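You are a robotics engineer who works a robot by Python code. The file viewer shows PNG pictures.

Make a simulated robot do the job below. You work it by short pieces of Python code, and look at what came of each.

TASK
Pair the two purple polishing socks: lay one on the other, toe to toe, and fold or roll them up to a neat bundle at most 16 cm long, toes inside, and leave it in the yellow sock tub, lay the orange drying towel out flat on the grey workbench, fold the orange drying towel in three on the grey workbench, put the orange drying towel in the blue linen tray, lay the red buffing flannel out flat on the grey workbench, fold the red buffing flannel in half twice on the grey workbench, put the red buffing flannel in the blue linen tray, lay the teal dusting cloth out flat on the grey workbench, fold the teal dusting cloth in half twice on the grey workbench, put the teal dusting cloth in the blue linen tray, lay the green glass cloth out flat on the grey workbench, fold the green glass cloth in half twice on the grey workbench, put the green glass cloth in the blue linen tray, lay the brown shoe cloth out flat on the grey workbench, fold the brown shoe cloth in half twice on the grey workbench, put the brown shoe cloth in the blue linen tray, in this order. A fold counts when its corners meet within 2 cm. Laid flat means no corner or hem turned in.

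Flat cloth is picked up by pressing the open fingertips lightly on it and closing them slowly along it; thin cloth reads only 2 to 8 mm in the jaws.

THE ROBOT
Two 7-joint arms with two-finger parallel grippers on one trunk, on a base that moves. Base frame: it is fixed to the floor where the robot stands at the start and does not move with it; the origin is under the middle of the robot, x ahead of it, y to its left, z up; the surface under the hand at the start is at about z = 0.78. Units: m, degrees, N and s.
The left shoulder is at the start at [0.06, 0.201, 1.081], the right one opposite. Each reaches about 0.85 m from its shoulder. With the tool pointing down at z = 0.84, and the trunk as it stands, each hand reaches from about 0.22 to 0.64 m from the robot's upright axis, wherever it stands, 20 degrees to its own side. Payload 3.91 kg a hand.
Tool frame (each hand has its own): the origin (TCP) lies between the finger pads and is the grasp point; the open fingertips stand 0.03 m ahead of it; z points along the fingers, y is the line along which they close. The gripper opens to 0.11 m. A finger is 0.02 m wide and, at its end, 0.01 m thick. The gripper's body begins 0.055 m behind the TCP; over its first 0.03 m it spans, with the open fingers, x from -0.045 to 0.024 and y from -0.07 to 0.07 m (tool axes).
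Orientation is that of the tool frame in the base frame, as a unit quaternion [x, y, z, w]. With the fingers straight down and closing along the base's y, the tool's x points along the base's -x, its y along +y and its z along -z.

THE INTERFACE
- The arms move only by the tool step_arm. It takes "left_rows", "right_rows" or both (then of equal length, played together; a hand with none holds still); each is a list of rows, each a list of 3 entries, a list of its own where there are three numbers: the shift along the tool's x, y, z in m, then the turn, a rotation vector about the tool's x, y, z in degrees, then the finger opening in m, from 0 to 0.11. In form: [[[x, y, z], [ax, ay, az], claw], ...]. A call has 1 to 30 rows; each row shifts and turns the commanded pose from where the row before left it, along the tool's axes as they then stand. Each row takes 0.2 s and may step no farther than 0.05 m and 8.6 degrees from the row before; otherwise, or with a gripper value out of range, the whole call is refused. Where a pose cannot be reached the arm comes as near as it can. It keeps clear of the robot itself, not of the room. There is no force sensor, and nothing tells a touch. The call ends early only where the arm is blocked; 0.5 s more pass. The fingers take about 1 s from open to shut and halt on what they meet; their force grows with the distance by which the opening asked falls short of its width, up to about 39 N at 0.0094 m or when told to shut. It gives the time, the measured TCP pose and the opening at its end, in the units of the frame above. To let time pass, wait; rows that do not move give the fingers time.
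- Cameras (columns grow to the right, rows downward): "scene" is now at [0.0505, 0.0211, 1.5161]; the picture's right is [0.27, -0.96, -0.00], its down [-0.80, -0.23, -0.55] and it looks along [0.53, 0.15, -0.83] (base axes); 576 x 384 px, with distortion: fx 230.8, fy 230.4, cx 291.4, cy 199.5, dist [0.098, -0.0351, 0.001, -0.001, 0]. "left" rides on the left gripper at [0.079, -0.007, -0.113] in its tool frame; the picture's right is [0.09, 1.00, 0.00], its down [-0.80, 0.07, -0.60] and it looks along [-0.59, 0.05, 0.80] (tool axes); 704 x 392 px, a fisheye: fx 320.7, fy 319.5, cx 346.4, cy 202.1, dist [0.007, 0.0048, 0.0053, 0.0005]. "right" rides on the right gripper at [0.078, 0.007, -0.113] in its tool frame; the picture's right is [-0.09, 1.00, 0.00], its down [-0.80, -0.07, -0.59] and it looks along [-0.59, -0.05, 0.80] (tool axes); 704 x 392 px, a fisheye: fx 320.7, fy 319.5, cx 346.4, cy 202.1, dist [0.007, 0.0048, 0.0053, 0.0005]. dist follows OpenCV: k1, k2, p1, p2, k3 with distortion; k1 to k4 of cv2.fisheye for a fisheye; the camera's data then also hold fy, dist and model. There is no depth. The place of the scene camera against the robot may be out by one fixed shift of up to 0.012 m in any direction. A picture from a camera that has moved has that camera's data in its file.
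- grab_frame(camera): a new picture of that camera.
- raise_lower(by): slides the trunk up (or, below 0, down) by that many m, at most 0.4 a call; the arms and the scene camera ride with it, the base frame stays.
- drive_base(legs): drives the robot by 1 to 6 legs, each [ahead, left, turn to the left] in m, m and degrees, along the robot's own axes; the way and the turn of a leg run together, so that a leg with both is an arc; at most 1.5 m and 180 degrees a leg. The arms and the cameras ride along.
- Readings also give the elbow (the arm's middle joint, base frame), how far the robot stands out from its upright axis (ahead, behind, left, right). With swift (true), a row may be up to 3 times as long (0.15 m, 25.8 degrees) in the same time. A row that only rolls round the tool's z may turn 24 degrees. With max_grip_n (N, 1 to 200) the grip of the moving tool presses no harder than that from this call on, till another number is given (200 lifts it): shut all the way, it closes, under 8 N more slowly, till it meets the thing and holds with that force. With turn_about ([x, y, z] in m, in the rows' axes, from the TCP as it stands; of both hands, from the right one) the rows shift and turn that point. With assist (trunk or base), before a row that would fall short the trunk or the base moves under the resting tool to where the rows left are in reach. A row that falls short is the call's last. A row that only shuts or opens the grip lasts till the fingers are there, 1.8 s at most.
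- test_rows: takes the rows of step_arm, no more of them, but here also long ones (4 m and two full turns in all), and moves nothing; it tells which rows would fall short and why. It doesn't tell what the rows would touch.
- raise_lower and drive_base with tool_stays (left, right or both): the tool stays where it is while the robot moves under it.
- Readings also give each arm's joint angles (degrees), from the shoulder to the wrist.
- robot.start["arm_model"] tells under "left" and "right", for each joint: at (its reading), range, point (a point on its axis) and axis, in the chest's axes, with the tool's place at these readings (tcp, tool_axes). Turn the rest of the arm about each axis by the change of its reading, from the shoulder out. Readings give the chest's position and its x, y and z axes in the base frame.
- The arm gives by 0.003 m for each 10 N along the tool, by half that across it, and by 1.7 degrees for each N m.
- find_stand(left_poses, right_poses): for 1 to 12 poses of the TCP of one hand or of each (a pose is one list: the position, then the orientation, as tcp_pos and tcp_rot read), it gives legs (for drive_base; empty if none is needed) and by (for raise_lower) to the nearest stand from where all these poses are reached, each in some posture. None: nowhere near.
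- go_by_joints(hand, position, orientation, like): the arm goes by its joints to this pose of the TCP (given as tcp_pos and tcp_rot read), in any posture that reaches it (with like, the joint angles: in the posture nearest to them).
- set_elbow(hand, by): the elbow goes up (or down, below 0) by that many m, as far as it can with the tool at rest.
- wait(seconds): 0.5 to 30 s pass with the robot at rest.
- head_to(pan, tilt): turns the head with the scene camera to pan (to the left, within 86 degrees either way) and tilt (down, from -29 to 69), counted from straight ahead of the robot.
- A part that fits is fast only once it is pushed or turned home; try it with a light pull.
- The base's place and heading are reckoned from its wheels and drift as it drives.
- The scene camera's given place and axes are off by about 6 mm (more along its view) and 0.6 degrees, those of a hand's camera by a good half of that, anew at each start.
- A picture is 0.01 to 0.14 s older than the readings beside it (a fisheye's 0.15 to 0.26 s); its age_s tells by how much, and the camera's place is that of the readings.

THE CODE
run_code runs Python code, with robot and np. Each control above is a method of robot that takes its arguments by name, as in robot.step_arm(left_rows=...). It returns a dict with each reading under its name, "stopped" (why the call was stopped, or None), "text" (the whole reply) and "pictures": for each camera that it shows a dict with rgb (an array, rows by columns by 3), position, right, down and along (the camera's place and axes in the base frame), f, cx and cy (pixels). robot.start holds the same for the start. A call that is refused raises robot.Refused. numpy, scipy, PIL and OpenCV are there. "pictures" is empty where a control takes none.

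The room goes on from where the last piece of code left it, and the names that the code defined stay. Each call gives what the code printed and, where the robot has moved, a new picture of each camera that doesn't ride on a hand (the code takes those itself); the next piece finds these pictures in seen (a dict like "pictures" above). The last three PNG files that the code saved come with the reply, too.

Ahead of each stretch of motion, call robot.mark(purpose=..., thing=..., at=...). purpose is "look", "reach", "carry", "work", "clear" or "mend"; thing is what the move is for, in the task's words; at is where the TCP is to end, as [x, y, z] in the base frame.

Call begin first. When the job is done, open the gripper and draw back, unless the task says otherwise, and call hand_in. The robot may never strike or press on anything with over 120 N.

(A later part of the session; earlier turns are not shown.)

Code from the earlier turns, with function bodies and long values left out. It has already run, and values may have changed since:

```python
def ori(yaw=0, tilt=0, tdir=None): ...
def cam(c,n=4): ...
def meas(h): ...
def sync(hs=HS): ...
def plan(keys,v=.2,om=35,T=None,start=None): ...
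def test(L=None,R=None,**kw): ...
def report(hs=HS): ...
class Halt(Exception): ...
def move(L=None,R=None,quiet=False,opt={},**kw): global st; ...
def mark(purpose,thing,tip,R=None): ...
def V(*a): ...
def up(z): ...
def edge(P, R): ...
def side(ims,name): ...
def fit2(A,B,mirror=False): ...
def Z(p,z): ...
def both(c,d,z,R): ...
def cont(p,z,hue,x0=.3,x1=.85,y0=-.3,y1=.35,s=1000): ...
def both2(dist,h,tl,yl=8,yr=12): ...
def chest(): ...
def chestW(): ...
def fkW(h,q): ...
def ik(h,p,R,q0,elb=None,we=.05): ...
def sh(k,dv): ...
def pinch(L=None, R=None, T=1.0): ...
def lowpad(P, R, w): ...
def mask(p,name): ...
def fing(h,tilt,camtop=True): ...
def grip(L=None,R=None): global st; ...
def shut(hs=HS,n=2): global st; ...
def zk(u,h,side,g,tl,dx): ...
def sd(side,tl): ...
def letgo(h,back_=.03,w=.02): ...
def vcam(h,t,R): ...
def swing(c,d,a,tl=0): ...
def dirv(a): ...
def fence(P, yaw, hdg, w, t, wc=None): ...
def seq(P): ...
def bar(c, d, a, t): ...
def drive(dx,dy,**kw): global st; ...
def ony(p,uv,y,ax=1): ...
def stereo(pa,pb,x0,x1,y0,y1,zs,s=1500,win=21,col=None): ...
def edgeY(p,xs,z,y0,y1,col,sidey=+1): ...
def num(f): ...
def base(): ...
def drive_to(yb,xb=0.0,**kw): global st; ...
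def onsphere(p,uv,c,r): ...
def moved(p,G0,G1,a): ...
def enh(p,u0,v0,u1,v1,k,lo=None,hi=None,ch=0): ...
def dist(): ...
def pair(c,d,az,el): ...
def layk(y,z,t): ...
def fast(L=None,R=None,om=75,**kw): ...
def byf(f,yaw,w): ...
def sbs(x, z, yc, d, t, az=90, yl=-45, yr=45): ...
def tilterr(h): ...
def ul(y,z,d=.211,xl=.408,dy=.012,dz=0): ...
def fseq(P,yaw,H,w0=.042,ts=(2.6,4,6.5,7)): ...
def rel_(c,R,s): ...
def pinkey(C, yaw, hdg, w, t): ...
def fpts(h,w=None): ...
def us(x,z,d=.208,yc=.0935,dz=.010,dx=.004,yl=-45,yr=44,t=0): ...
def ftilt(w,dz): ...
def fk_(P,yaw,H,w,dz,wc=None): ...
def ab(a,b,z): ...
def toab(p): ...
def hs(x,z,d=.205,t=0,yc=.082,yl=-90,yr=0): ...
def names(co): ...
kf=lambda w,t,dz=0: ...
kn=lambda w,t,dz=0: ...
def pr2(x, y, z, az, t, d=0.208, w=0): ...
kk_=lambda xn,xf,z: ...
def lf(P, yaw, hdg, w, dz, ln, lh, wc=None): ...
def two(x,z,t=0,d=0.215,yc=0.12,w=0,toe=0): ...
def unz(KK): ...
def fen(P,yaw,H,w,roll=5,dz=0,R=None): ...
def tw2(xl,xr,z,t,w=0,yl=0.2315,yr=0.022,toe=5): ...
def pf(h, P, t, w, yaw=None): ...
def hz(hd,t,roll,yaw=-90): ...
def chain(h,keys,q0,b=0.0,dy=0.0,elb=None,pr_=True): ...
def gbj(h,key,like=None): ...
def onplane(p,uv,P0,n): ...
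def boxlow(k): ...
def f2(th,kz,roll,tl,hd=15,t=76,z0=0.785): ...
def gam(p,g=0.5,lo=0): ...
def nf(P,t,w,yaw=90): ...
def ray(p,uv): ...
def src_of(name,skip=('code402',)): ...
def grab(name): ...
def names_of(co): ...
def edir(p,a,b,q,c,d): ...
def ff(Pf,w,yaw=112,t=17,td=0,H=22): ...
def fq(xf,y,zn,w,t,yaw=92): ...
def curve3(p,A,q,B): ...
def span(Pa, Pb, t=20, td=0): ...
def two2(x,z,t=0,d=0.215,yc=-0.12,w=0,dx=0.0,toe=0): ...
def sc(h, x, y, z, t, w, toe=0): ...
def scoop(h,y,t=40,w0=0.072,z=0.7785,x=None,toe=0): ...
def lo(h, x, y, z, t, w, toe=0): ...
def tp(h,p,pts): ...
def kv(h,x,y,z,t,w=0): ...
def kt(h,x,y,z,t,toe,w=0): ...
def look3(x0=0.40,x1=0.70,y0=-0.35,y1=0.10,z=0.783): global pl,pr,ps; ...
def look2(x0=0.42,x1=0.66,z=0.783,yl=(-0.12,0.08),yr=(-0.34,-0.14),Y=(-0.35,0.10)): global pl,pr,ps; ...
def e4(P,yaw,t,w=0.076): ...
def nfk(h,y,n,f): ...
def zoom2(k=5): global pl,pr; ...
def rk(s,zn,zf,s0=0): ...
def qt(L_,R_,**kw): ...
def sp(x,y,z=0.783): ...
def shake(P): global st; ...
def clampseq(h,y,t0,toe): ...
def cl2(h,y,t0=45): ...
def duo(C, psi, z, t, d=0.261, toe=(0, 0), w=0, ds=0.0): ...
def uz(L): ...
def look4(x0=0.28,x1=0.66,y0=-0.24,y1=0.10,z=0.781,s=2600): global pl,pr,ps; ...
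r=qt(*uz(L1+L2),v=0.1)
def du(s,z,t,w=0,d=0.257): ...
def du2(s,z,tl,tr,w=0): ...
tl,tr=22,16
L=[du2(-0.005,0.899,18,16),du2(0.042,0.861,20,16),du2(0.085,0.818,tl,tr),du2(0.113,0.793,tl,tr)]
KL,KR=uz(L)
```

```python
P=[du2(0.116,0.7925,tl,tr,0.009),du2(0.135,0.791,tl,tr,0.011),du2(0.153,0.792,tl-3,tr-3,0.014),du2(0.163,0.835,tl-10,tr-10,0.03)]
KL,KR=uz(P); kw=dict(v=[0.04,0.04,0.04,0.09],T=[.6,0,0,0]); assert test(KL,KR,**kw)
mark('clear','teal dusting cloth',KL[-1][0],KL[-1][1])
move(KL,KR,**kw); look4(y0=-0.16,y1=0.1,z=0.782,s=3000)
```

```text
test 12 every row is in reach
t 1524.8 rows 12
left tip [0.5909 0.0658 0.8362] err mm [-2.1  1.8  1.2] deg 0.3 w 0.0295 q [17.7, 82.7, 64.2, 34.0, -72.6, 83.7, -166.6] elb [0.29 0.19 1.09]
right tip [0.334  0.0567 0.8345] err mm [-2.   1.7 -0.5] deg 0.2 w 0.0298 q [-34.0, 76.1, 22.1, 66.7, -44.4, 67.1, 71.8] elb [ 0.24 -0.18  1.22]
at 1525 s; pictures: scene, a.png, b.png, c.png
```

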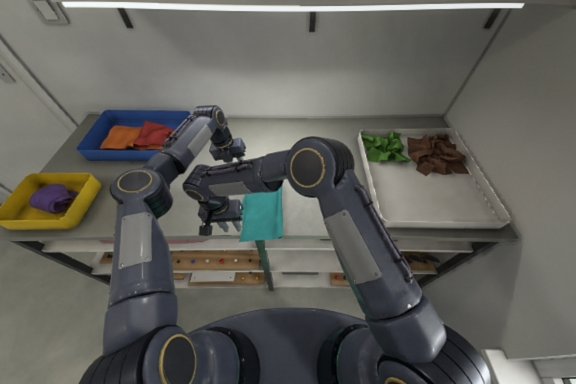

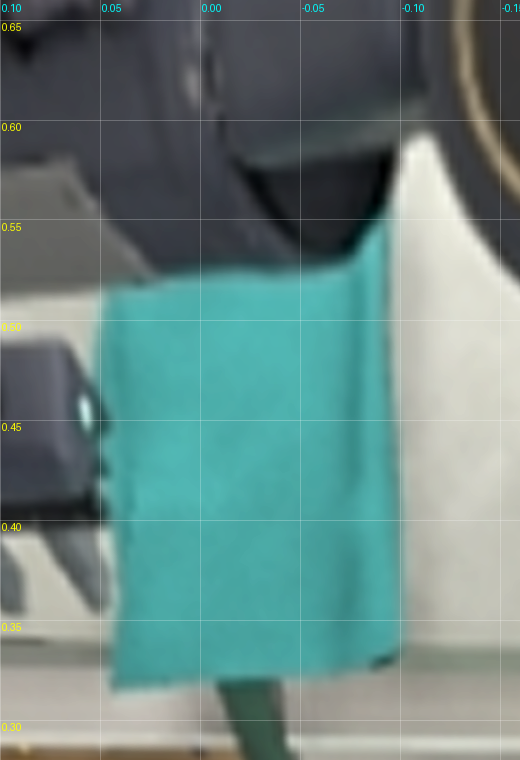

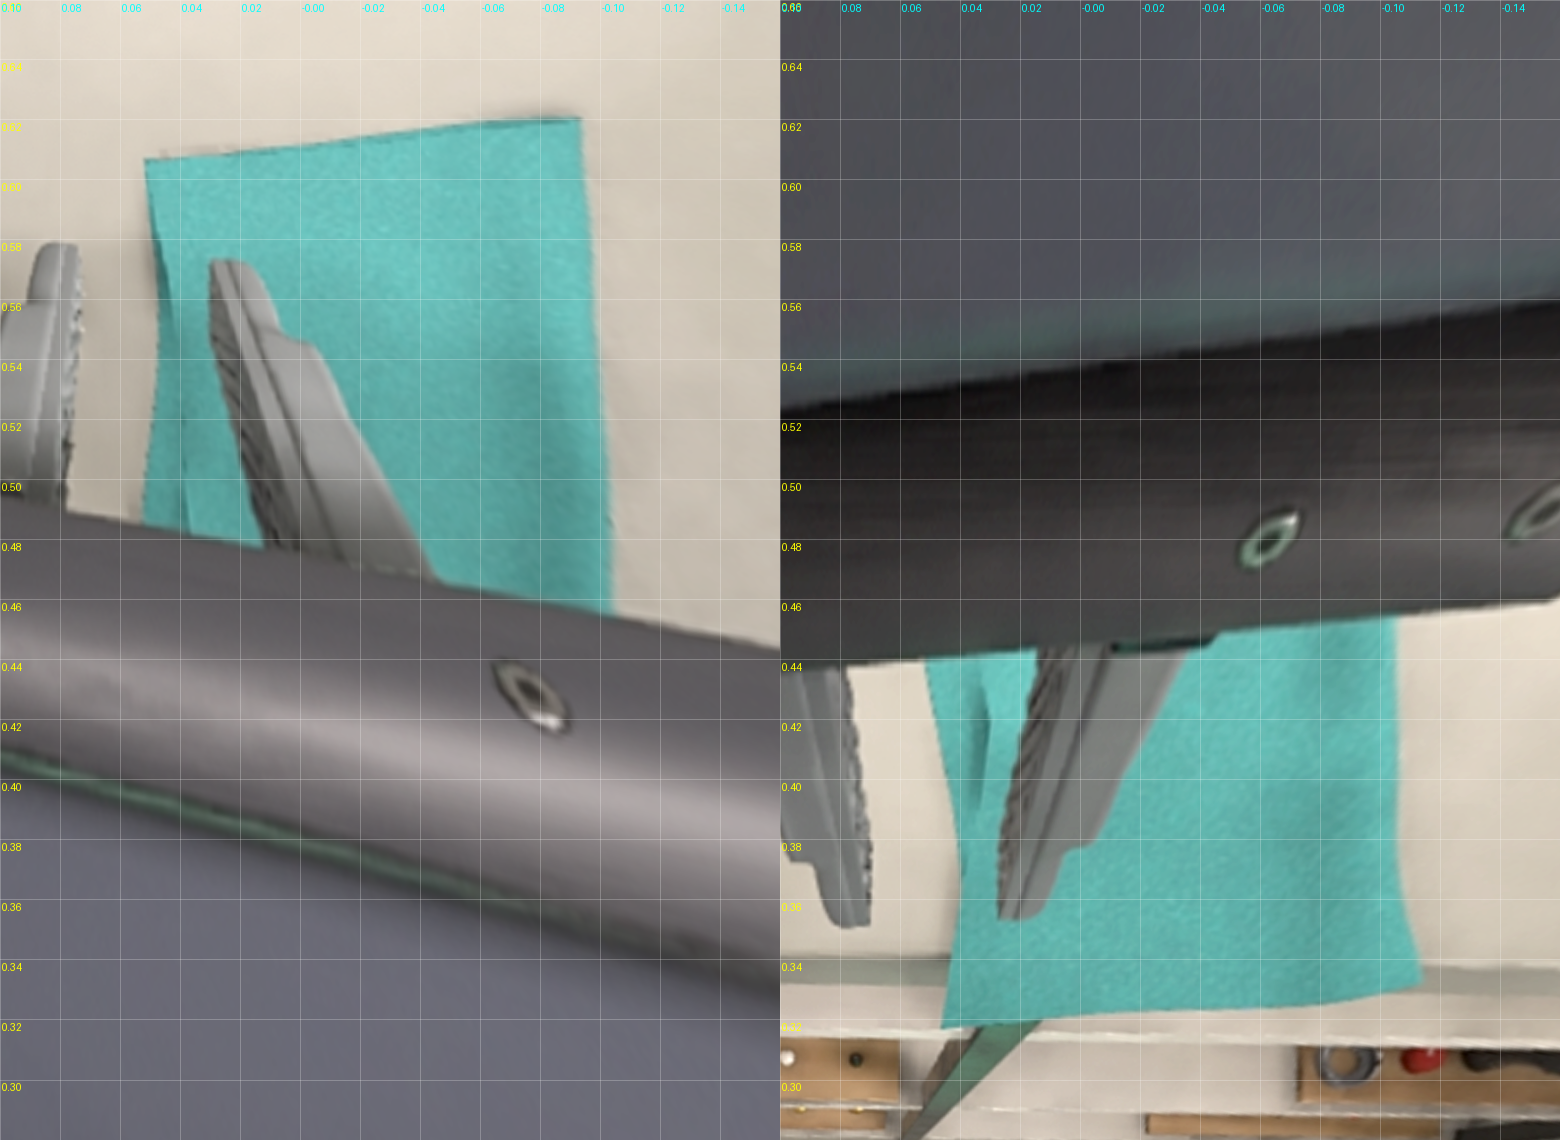

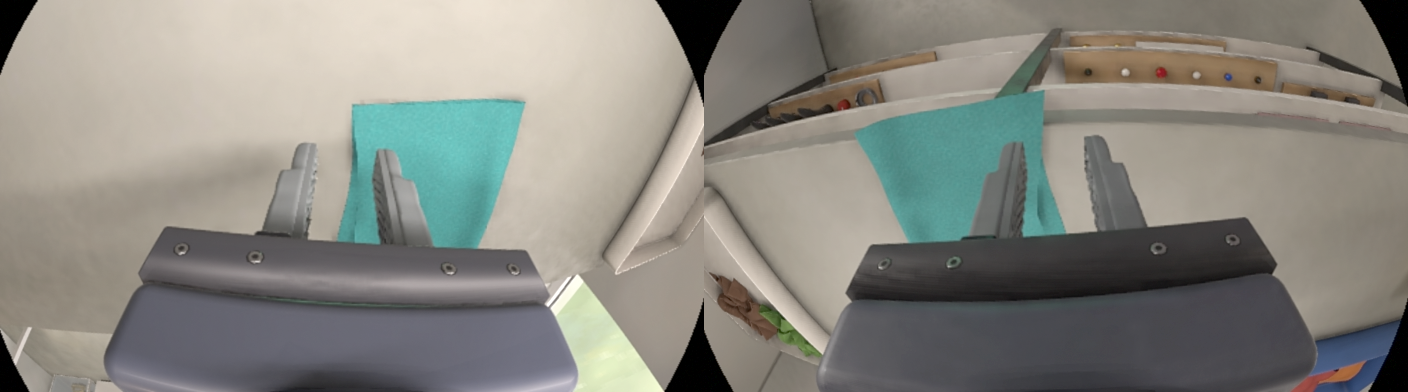

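```python
def appr(h,y,xp,t0=43,toe=4):
    return [sc(h,xp,y,0.81,40,0.07,toe),sc(h,xp,y,0.7795,40,0.07,toe)]
def fold2keys(yc,d=0.111,toe=4):
    f=lambda x,z,t,w=0:duo((x,yc),0,z,t,d=d,toe=(toe,toe),w=w)
    return [f(0.35,0.86,34),f(0.36,0.97,26),f(0.34,1.06,20),f(0.305,1.06,16),f(0.305,1.023,16),f(0.37,1.02,16),f(0.49,0.90,16),f(0.44,0.85,20),f(0.372,0.793,22),f(0.335,0.792,20,0.014),f(0.33,0.84,20,0.03)]
yl,yr=0.033,-0.078
for toe in (0,4,8):
    AL=[(V(0.52,0.075,0.87),ori(-135,12,-45),0.05),kt('l',0.40,0.06,0.86,25,toe,0.07)]+appr('l',yl,0.362,toe=toe)+[sc('l',0.349,yl,0.7795,40,0.07,toe)]+clampseq('l',yl,43,toe)[2:]
    AR=[(V(0.34,-0.05,0.87),ori(45,14,-45),0.05),kt('r',0.35,-0.095,0.86,25,toe,0.07)]+appr('r',yr,0.364,toe=toe)+[sc('r',0.342,yr,0.7795,40,0.07,toe)]+clampseq('r',yr,43,toe)[2:]
    FL,FR=uz(fold2keys((yl+yr)/2,toe=toe))
    print(toe,qt(AL,AR,v=0.15),qt(AL+FL,AR+FR,v=0.15))
```

```text
0 (True, 'test 25 every row is in reach\n') (True, 'test 52 every row is in reach\n')
4 (True, 'test 25 every row is in reach\n') (True, 'test 52 every row is in reach\n')
8 (True, 'test 25 every row is in reach\n') (True, 'test 53 every row is in reach\n')
at 1525 s; pictures: scene
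```

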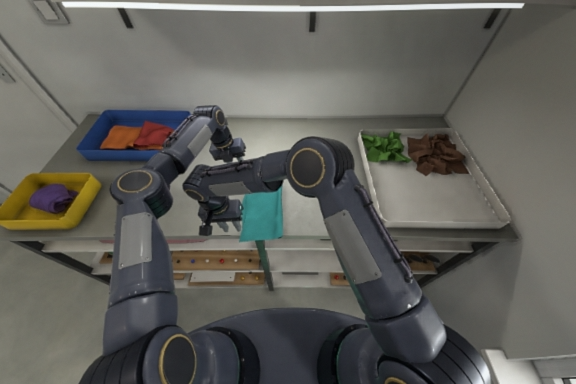

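```python
toe=3
AL=[(V(0.52,0.075,0.87),ori(-135,12,-45),0.05),kt('l',0.40,0.06,0.86,25,toe,0.07),sc('l',0.362,yl,0.80,40,0.07,toe)]
AR=[(V(0.34,-0.05,0.87),ori(45,14,-45),0.05),kt('r',0.35,-0.095,0.86,25,toe,0.07),sc('r',0.364,yr,0.802,40,0.07,toe)]
assert test(AL,AR,v=0.14)
mark('reach','teal dusting cloth',AL[-1][0],AL[-1][1])
move(AL,AR,v=0.14); look4(y0=-0.16,y1=0.1,z=0.782,s=3000)
```

```text
test 19 every row is in reach
t 1529.8 rows 19
left tip [0.335  0.0347 0.7775] err mm [-0.2  1.7 -0. ] deg 0.2 w 0.0701 q [47.8, 75.9, 43.6, 135.0, -158.5, 70.9, 15.5] elb [0.18 0.34 1.08]
right tip [ 0.3356 -0.0766  0.7811] err mm [-1.6  1.4  1.6] deg 0.4 w 0.07 q [-25.6, 71.6, 14.4, 116.9, -128.1, 58.6, 59.8] elb [ 0.26 -0.23  1.23]
at 1530 s; pictures: scene, a.png, b.png, c.png
```

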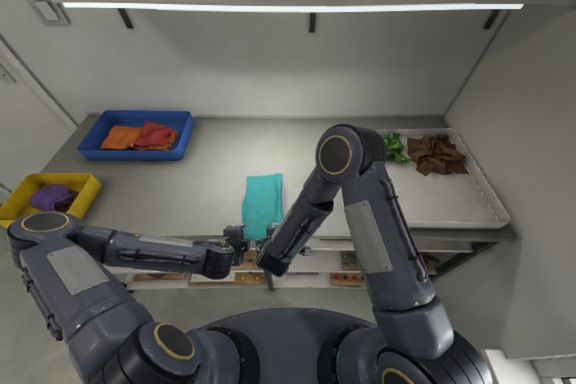

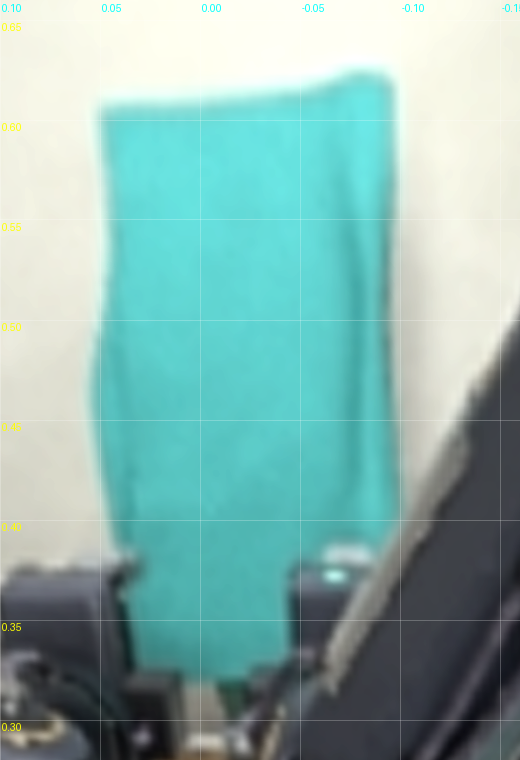

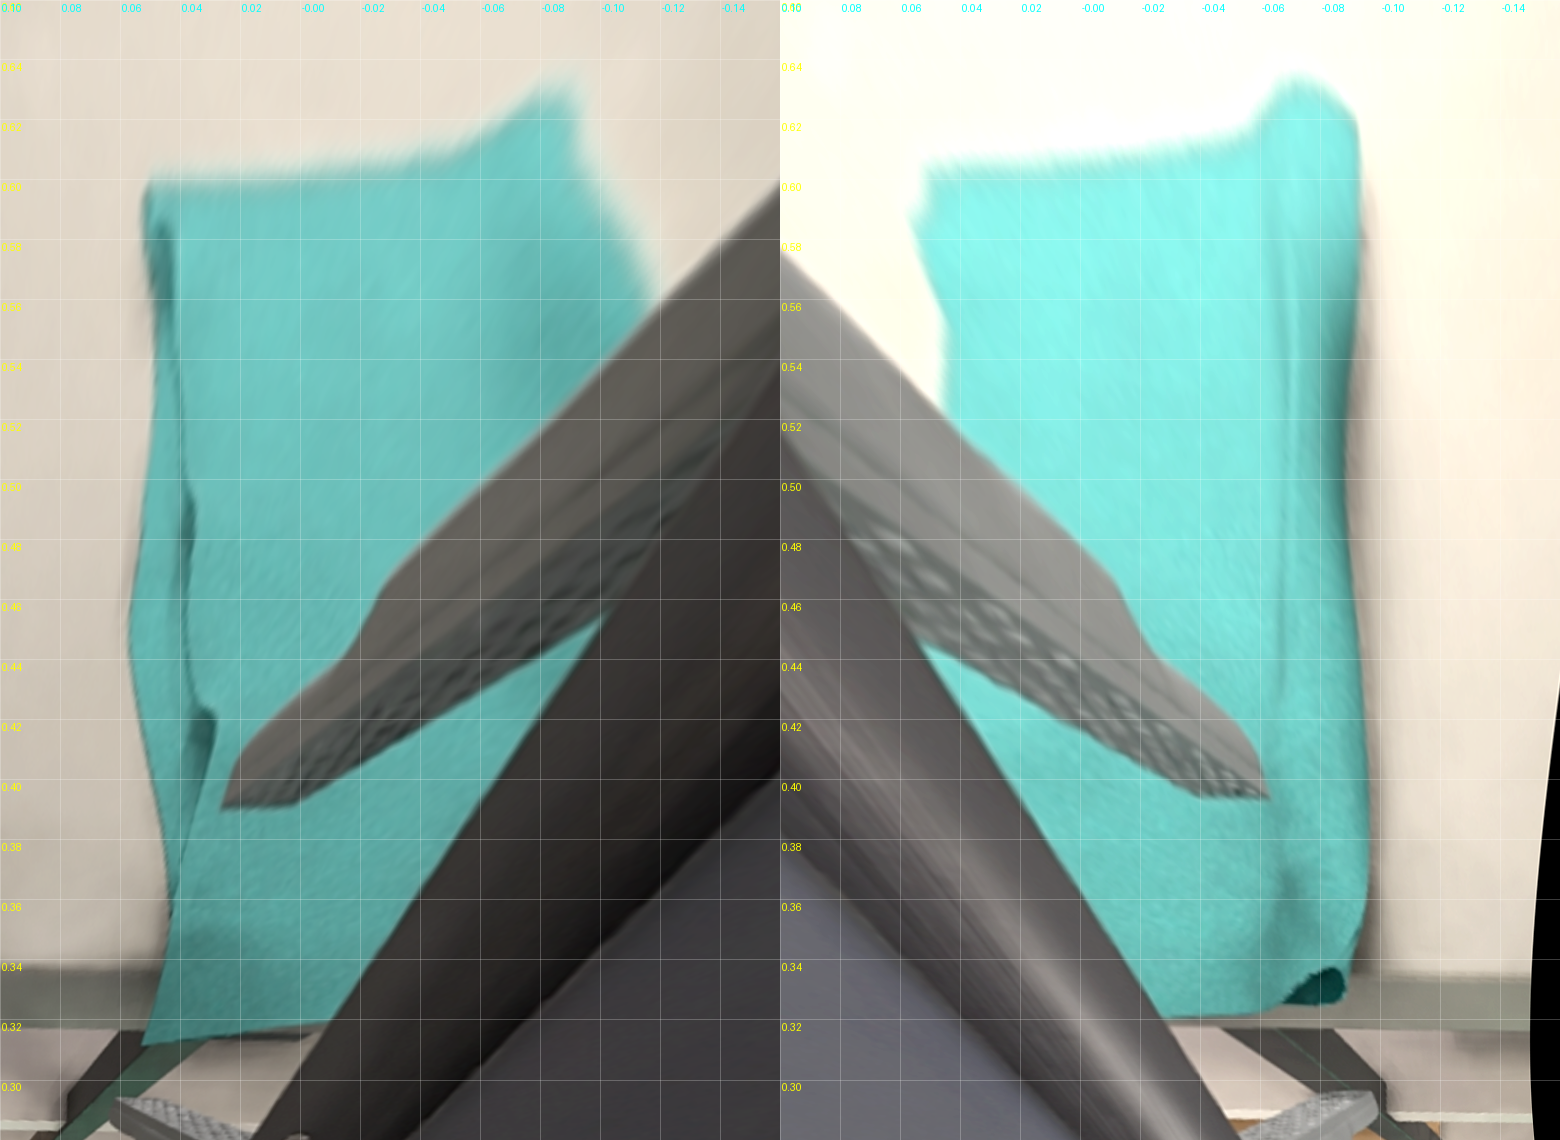

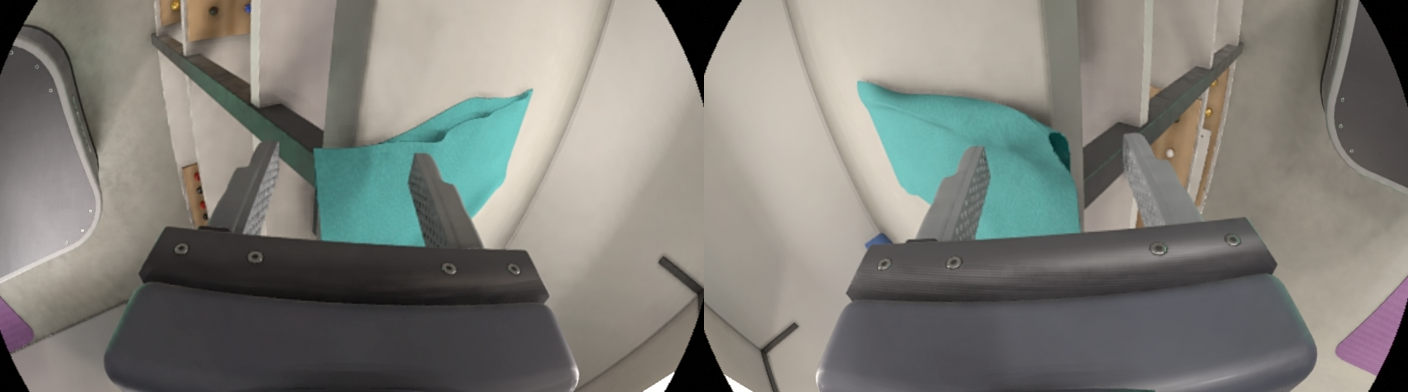

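```python
toe=6; yl,yr=0.030,-0.076
AL=[sc('l',0.362,yl,0.788,40,0.07,toe),sc('l',0.361,yl,0.7797,40,0.07,toe),sc('l',0.351,yl,0.7797,40,0.07,toe),sc('l',0.358,yl,0.790,42,0.068,toe)]
AR=[sc('r',0.366,yr,0.79,40,0.07,toe),sc('r',0.365,yr,0.7792,40,0.07,toe),sc('r',0.347,yr,0.7792,40,0.07,toe),sc('r',0.358,yr,0.792,42,0.068,toe)]
kw=dict(v=0.04,T=[0,.3,.6,.3]); assert test(AL,AR,**kw)
mark('reach','teal dusting cloth',AL[-1][0],AL[-1][1])
move(AL,AR,**kw); zoom2()
```

```text
test 10 every row is in reach
t 1532.7 rows 10
left tip [0.3348 0.0347 0.7656] err mm [ 2.1  4.7 -1.6] deg 0.7 w 0.0684 q [61.3, 87.6, 51.0, 134.8, -163.5, 71.5, -1.1] elb [0.13 0.36 0.99]
right tip [ 0.3318 -0.0748  0.7691] err mm [-0.9  1.2 -0.2] deg 0.3 w 0.068 q [-24.2, 73.8, 14.0, 118.8, -136.1, 61.4, 64.8] elb [ 0.27 -0.23  1.21]
at 1533 s; pictures: scene, a.png, b.png
```

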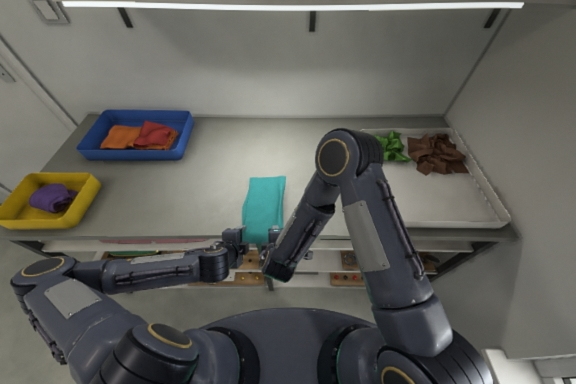

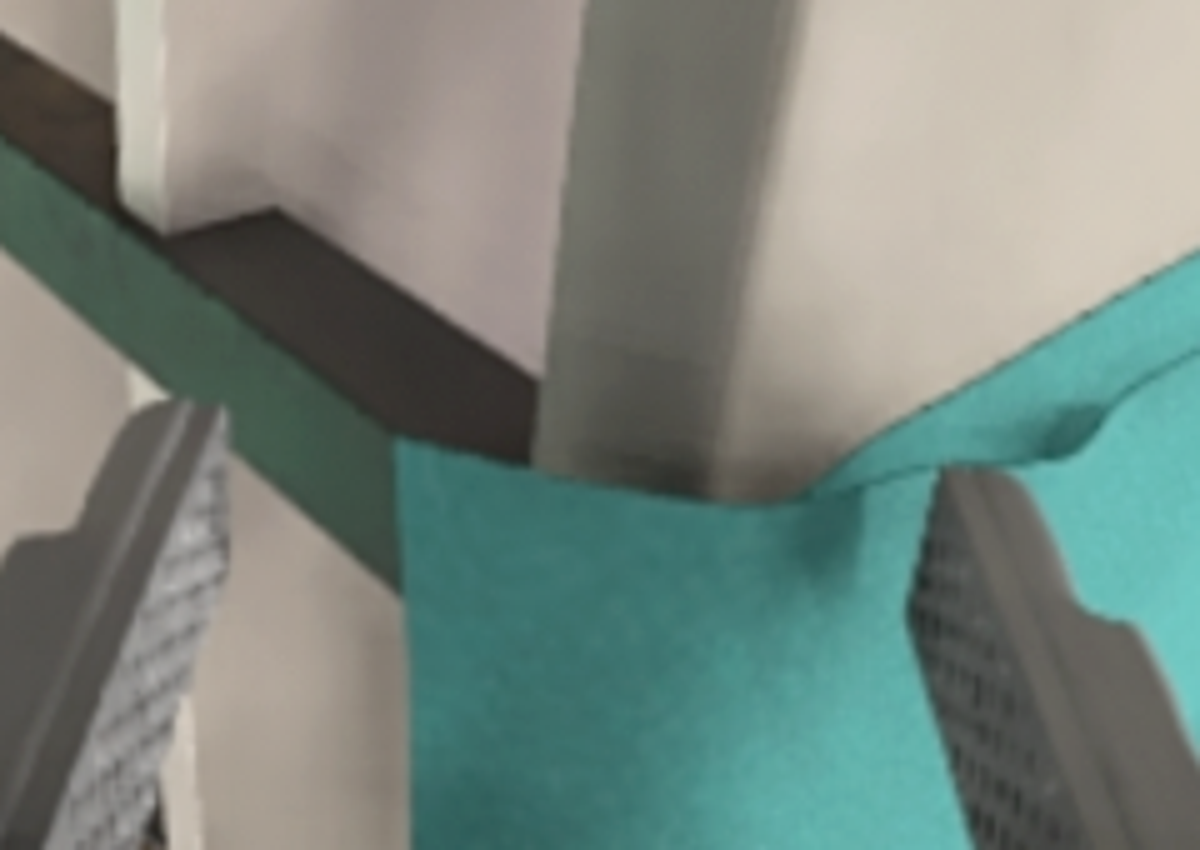

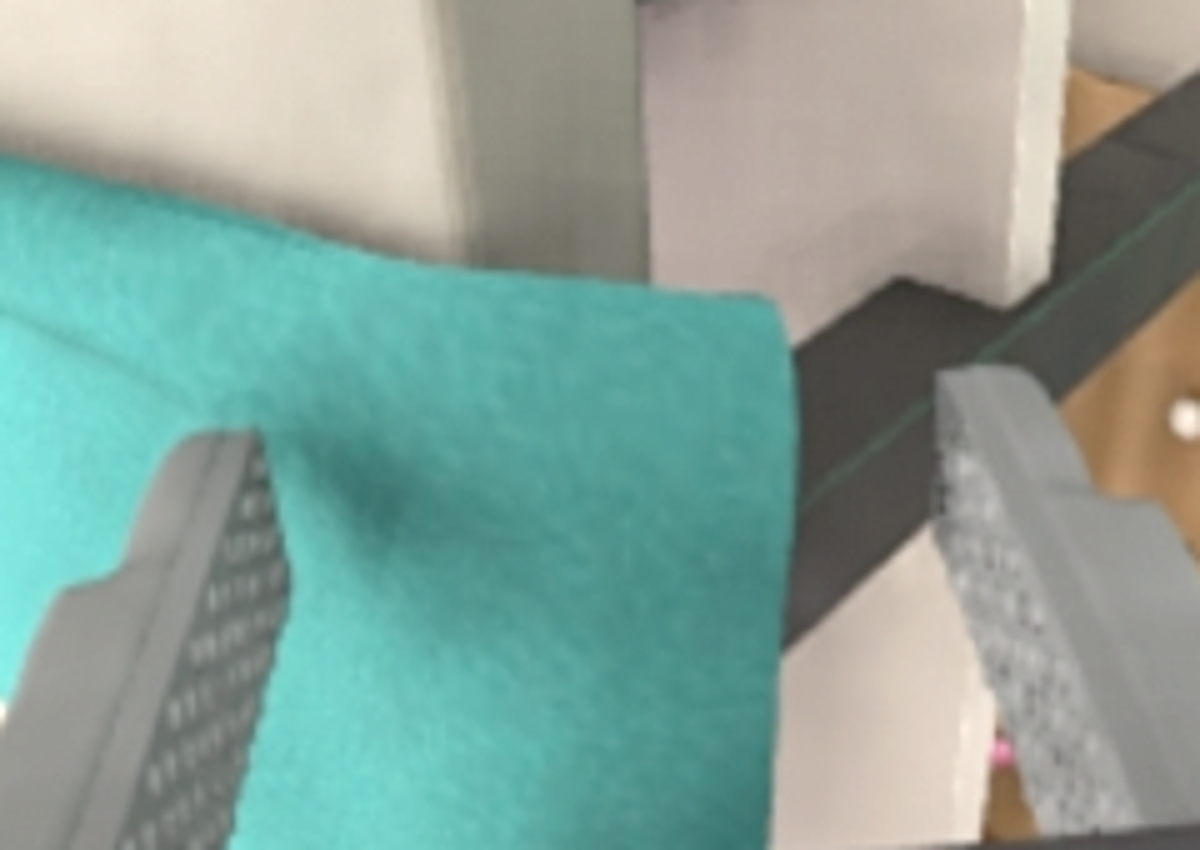

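```python
yl,yr=0.022,-0.084
def cl3(h,y,toe): return [lo(h,0.320,y,0.741,42,0.07,toe),lo(h,0.331,y,0.742,42,0.069,toe),lo(h,0.332,y,0.765,42,0.036,toe),lo(h,0.332,y,0.779,41,0.014,toe),lo(h,0.333,y,0.784,39,0,toe),None]
KL=cl3('l',yl,toe);KR=cl3('r',yr,toe)
kw=dict(v=0.04,T=[.3,.3,.7,.6,.5,.6]); assert test(KL,KR,**kw)
mark('reach','teal dusting cloth',KL[-2][0],KL[-2][1])
move(KL,KR,**kw)
KL,KR=uz([duo((0.345,(yl+yr)/2),0,0.825,35,d=yl-yr,toe=(toe,toe))])
mark('work','teal dusting cloth',KL[-1][0],KL[-1][1]); move(KL,KR,v=0.08); look3(0.28,0.62,-0.2,0.12)
```

```text
test 17 every row is in reach
t 1536.2 rows 17
left tip [0.3364 0.0252 0.7861] err mm [3.4 3.2 2.1] deg 0.6 w 0.004 q [57.9, 85.5, 55.6, 135.8, -155.6, 74.1, -1.2] elb [0.14 0.36 1.  ]
right tip [ 0.3338 -0.0828  0.7844] err mm [0.8 1.2 0.4] deg 0.4 w 0.0131 q [-22.9, 69.0, 14.6, 120.5, -132.9, 56.7, 61.4] elb [ 0.26 -0.25  1.23]
t 1537.5 rows 4
left tip [0.3479 0.0261 0.8232] err mm [ 2.9  4.1 -1.8] deg 0.8 w 0.0031 q [54.2, 78.9, 65.2, 133.9, -137.0, 73.9, -4.9] elb [0.16 0.35 1.05]
right tip [ 0.3445 -0.0819  0.8251] err mm [-0.5  2.1  0.1] deg 0.3 w 0.0131 q [-22.8, 59.9, 15.9, 119.4, -120.9, 47.3, 50.1] elb [ 0.24 -0.28  1.28]
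at 1537 s; pictures: scene, a.png, b.png, c.png
```

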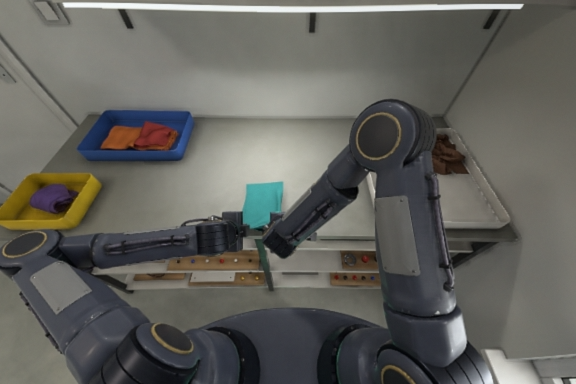

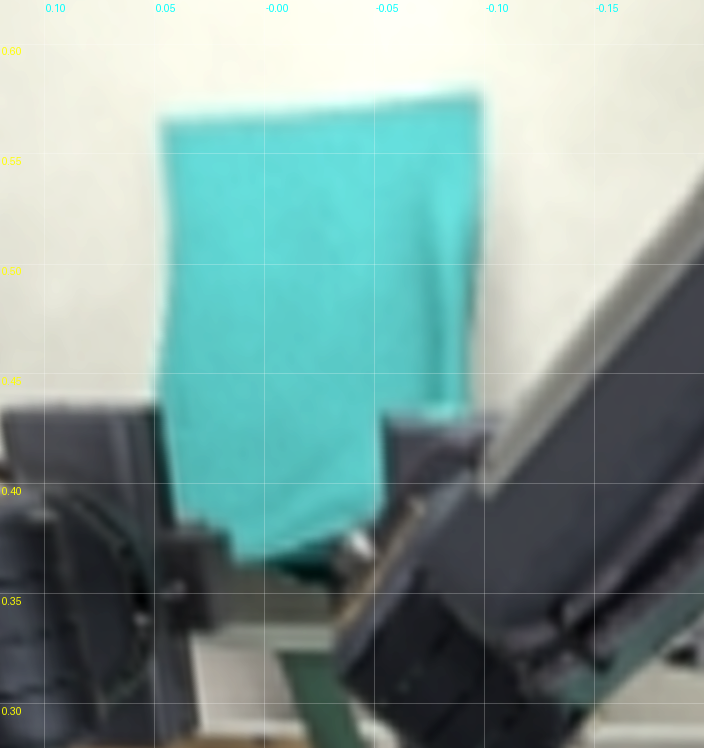

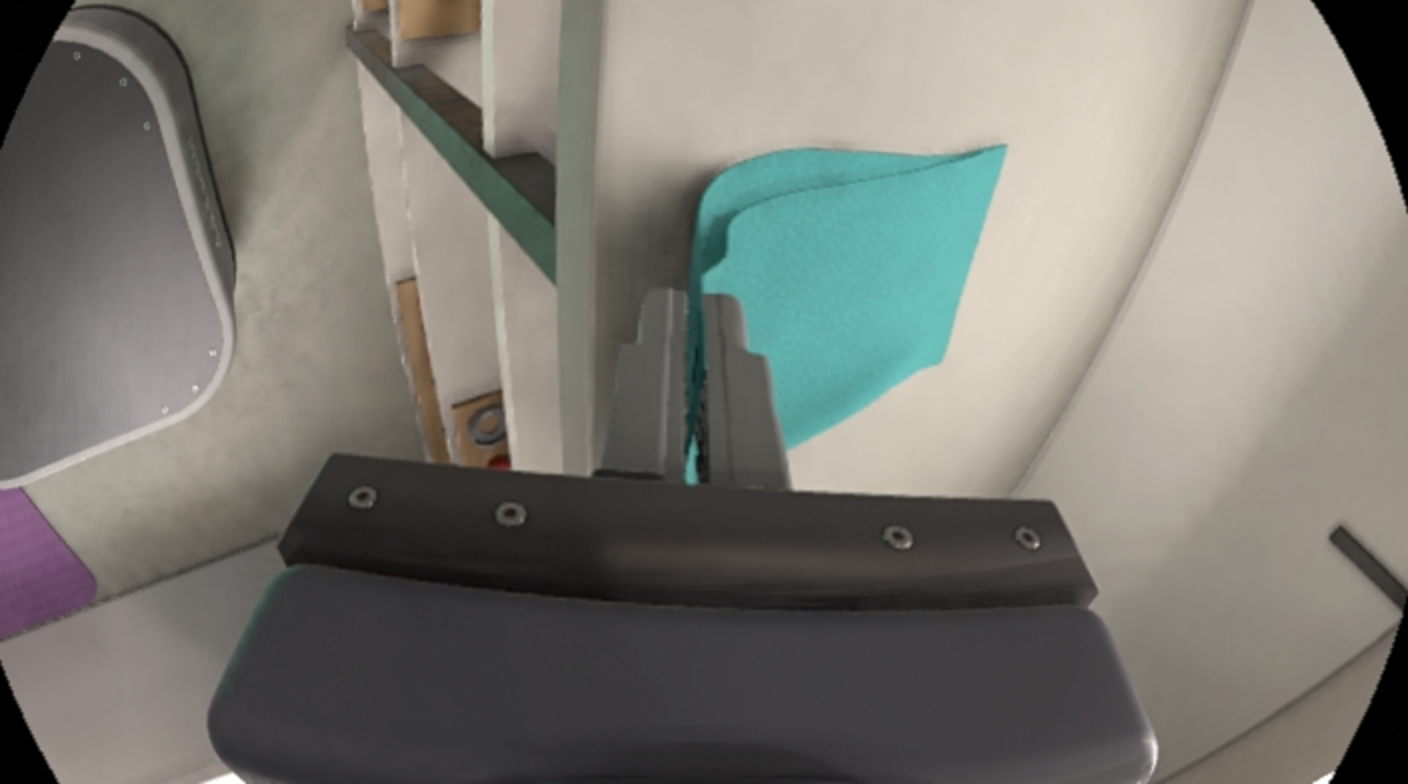

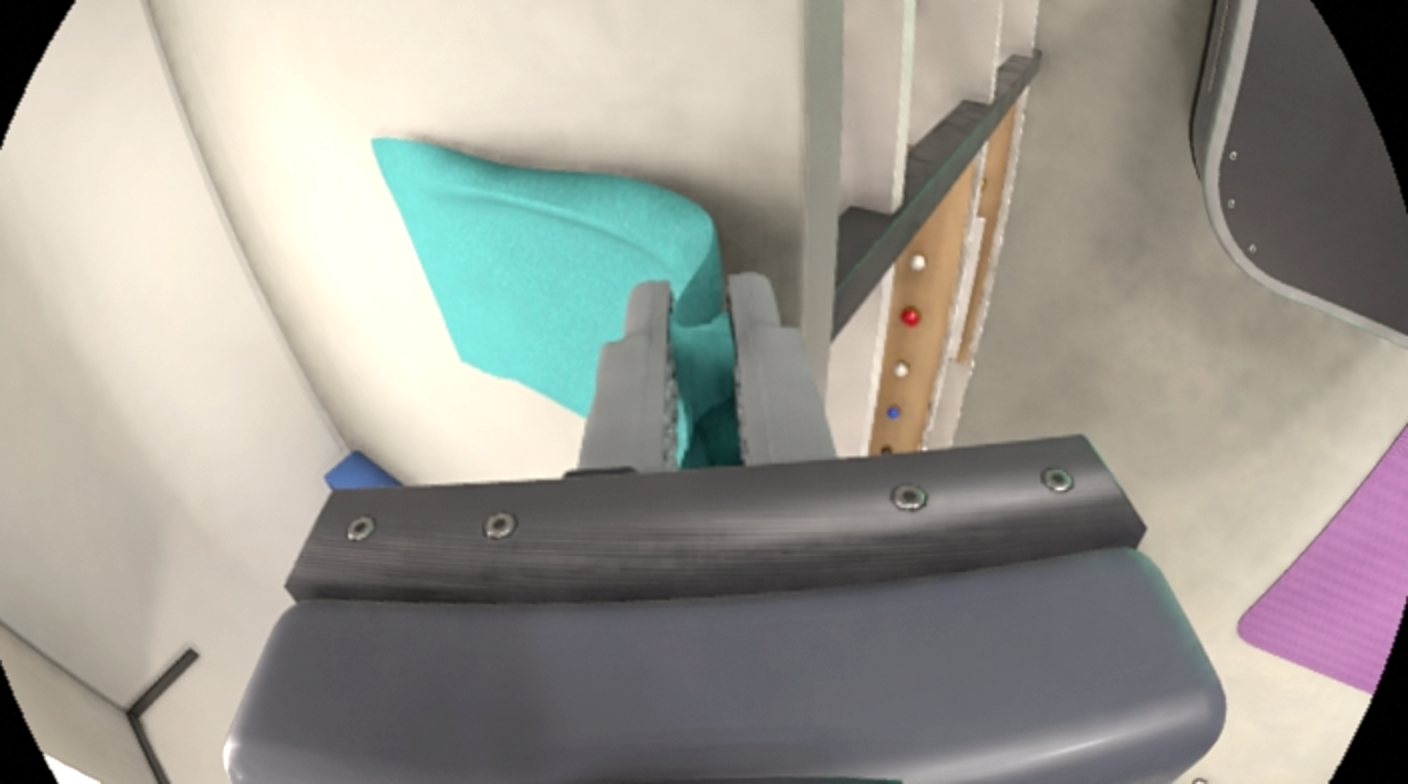

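```python
yc=(yl+yr)/2; dd=yl-yr
f2k=lambda x,z,t,w=0,ds=0:duo((x,yc),0,z,t,d=dd,toe=(toe,toe),w=w,ds=ds)
L=[f2k(0.375,0.90,30),f2k(0.375,0.99,24),f2k(0.35,1.055,19),f2k(0.315,1.055,16)]
KL,KR=uz(L); kw=dict(v=[0.13,0.13,0.10,0.05]); assert test(KL,KR,**kw)
mark('work','teal dusting cloth',KL[-1][0],KL[-1][1])
move(KL,KR,**kw); st=robot.wait(seconds=0.8); look3(0.25,0.62,-0.2,0.15)
```

```text
test 15 every row is in reach
t 1540.7 rows 15
left tip [0.318  0.0257 1.054 ] err mm [ 3.   3.7 -1. ] deg 0.4 w 0.0031 q [47.4, 52.1, 103.5, 114.9, -69.8, 92.0, -23.0] elb [0.14 0.34 1.21]
right tip [ 0.3122 -0.082   1.0549] err mm [-2.8  2.  -0.1] deg 0.4 w 0.013 q [-16.0, 29.4, 37.6, 103.0, -45.2, 61.9, -18.4] elb [ 0.13 -0.38  1.37]
at 1542 s; pictures: scene, a.png, b.png, c.png
```

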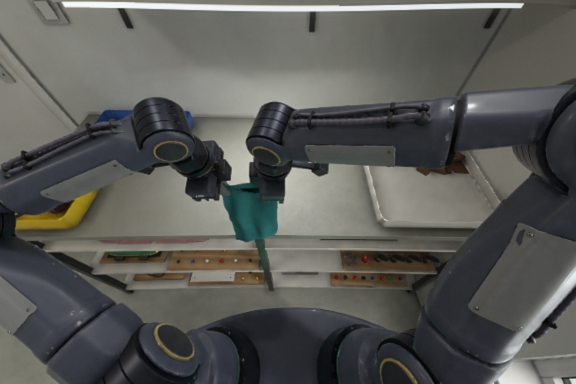

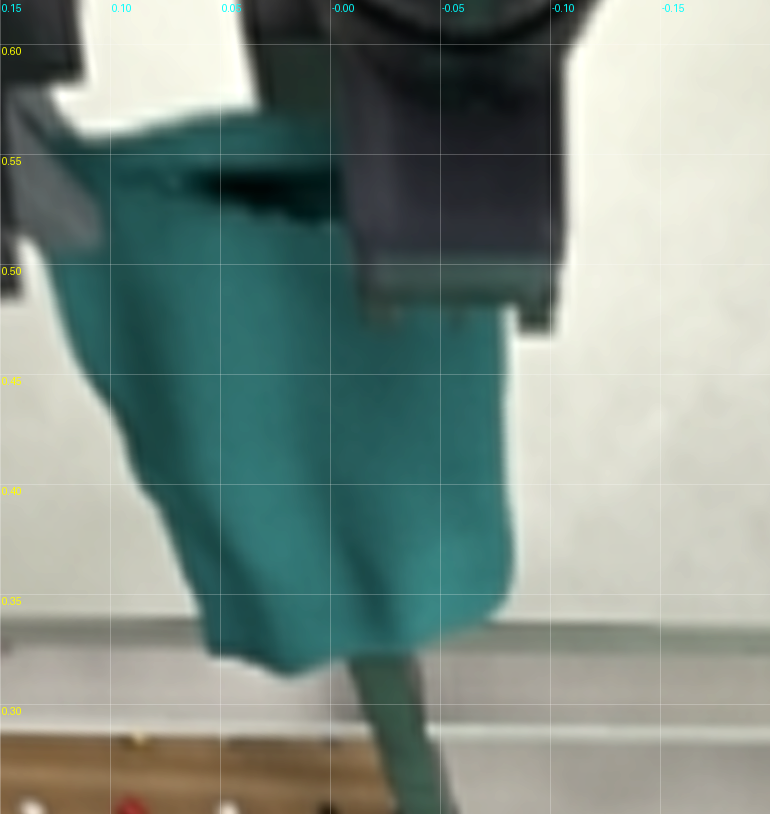

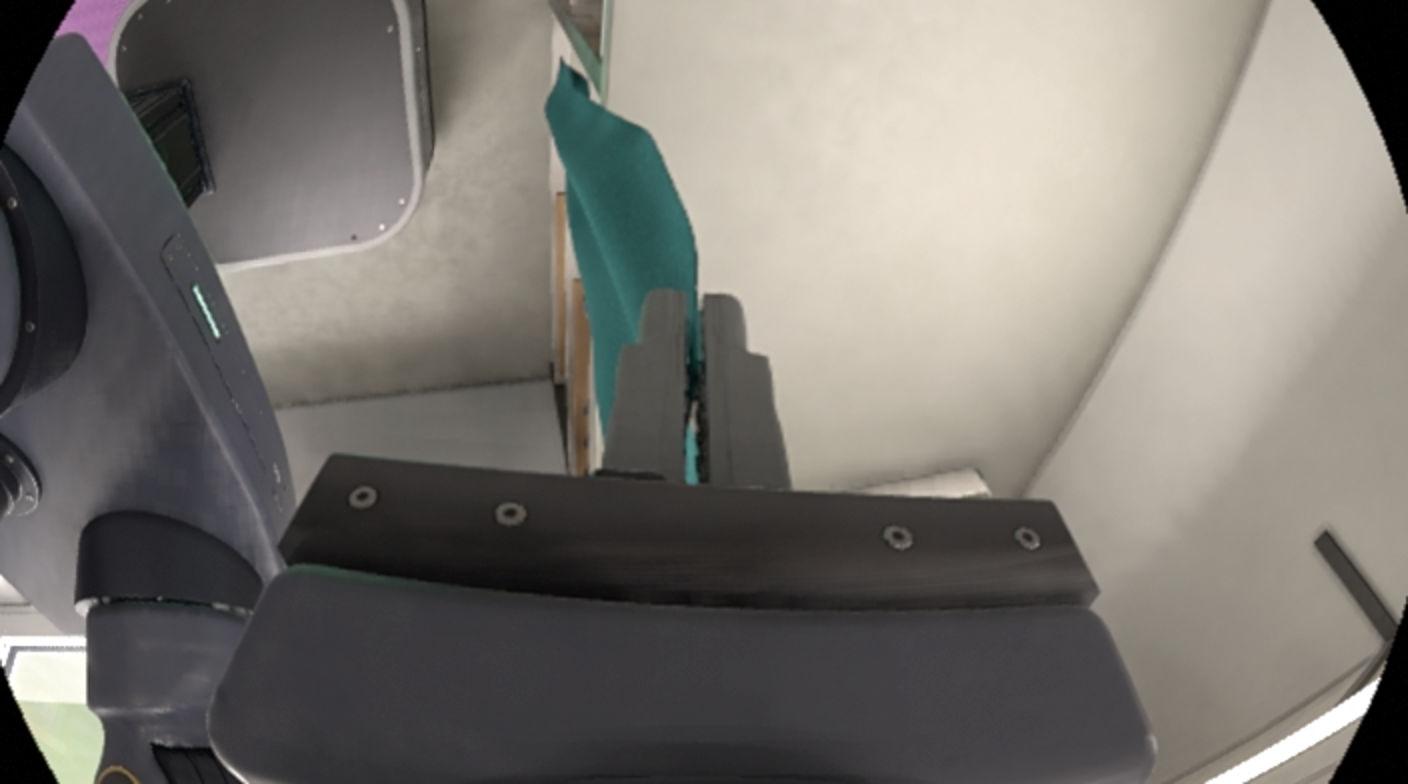

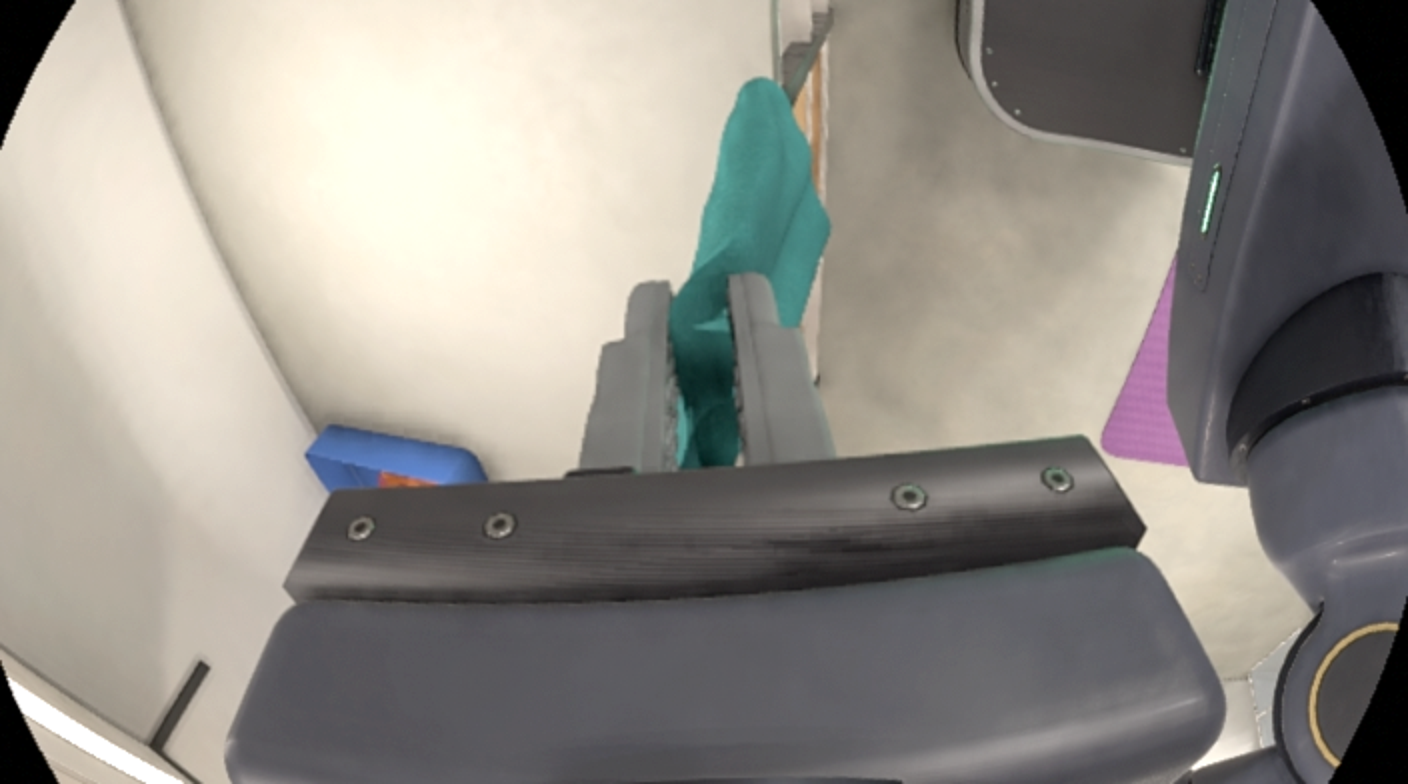

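```python
L=[f2k(0.305,1.024,16),f2k(0.36,1.022,16),f2k(0.412,1.015,16),f2k(0.465,0.955,16),f2k(0.502,0.897,17)]
KL,KR=uz(L); kw=dict(v=[0.06,0.07,0.08,0.1,0.09]); assert test(KL,KR,**kw)
mark('work','teal dusting cloth',KL[-1][0],KL[-1][1])
move(KL,KR,**kw); look4(0.28,0.58,-0.14,0.1,z=0.782,s=3200)
```

```text
test 19 every row is in reach
t 1545.9 rows 19
left tip [0.5055 0.0259 0.8937] err mm [ 3.5  3.9 -3.3] deg 0.4 w 0.0031 q [34.9, 73.6, 76.6, 87.2, -94.4, 77.7, -40.9] elb [0.23 0.29 1.1 ]
right tip [ 0.5007 -0.0806  0.8985] err mm [-1.3  3.4  1.5] deg 0.3 w 0.0129 q [-10.1, 59.7, 26.2, 76.6, -58.1, 50.6, -31.6] elb [ 0.26 -0.33  1.25]
at 1546 s; pictures: scene, a.png, b.png, c.png
```

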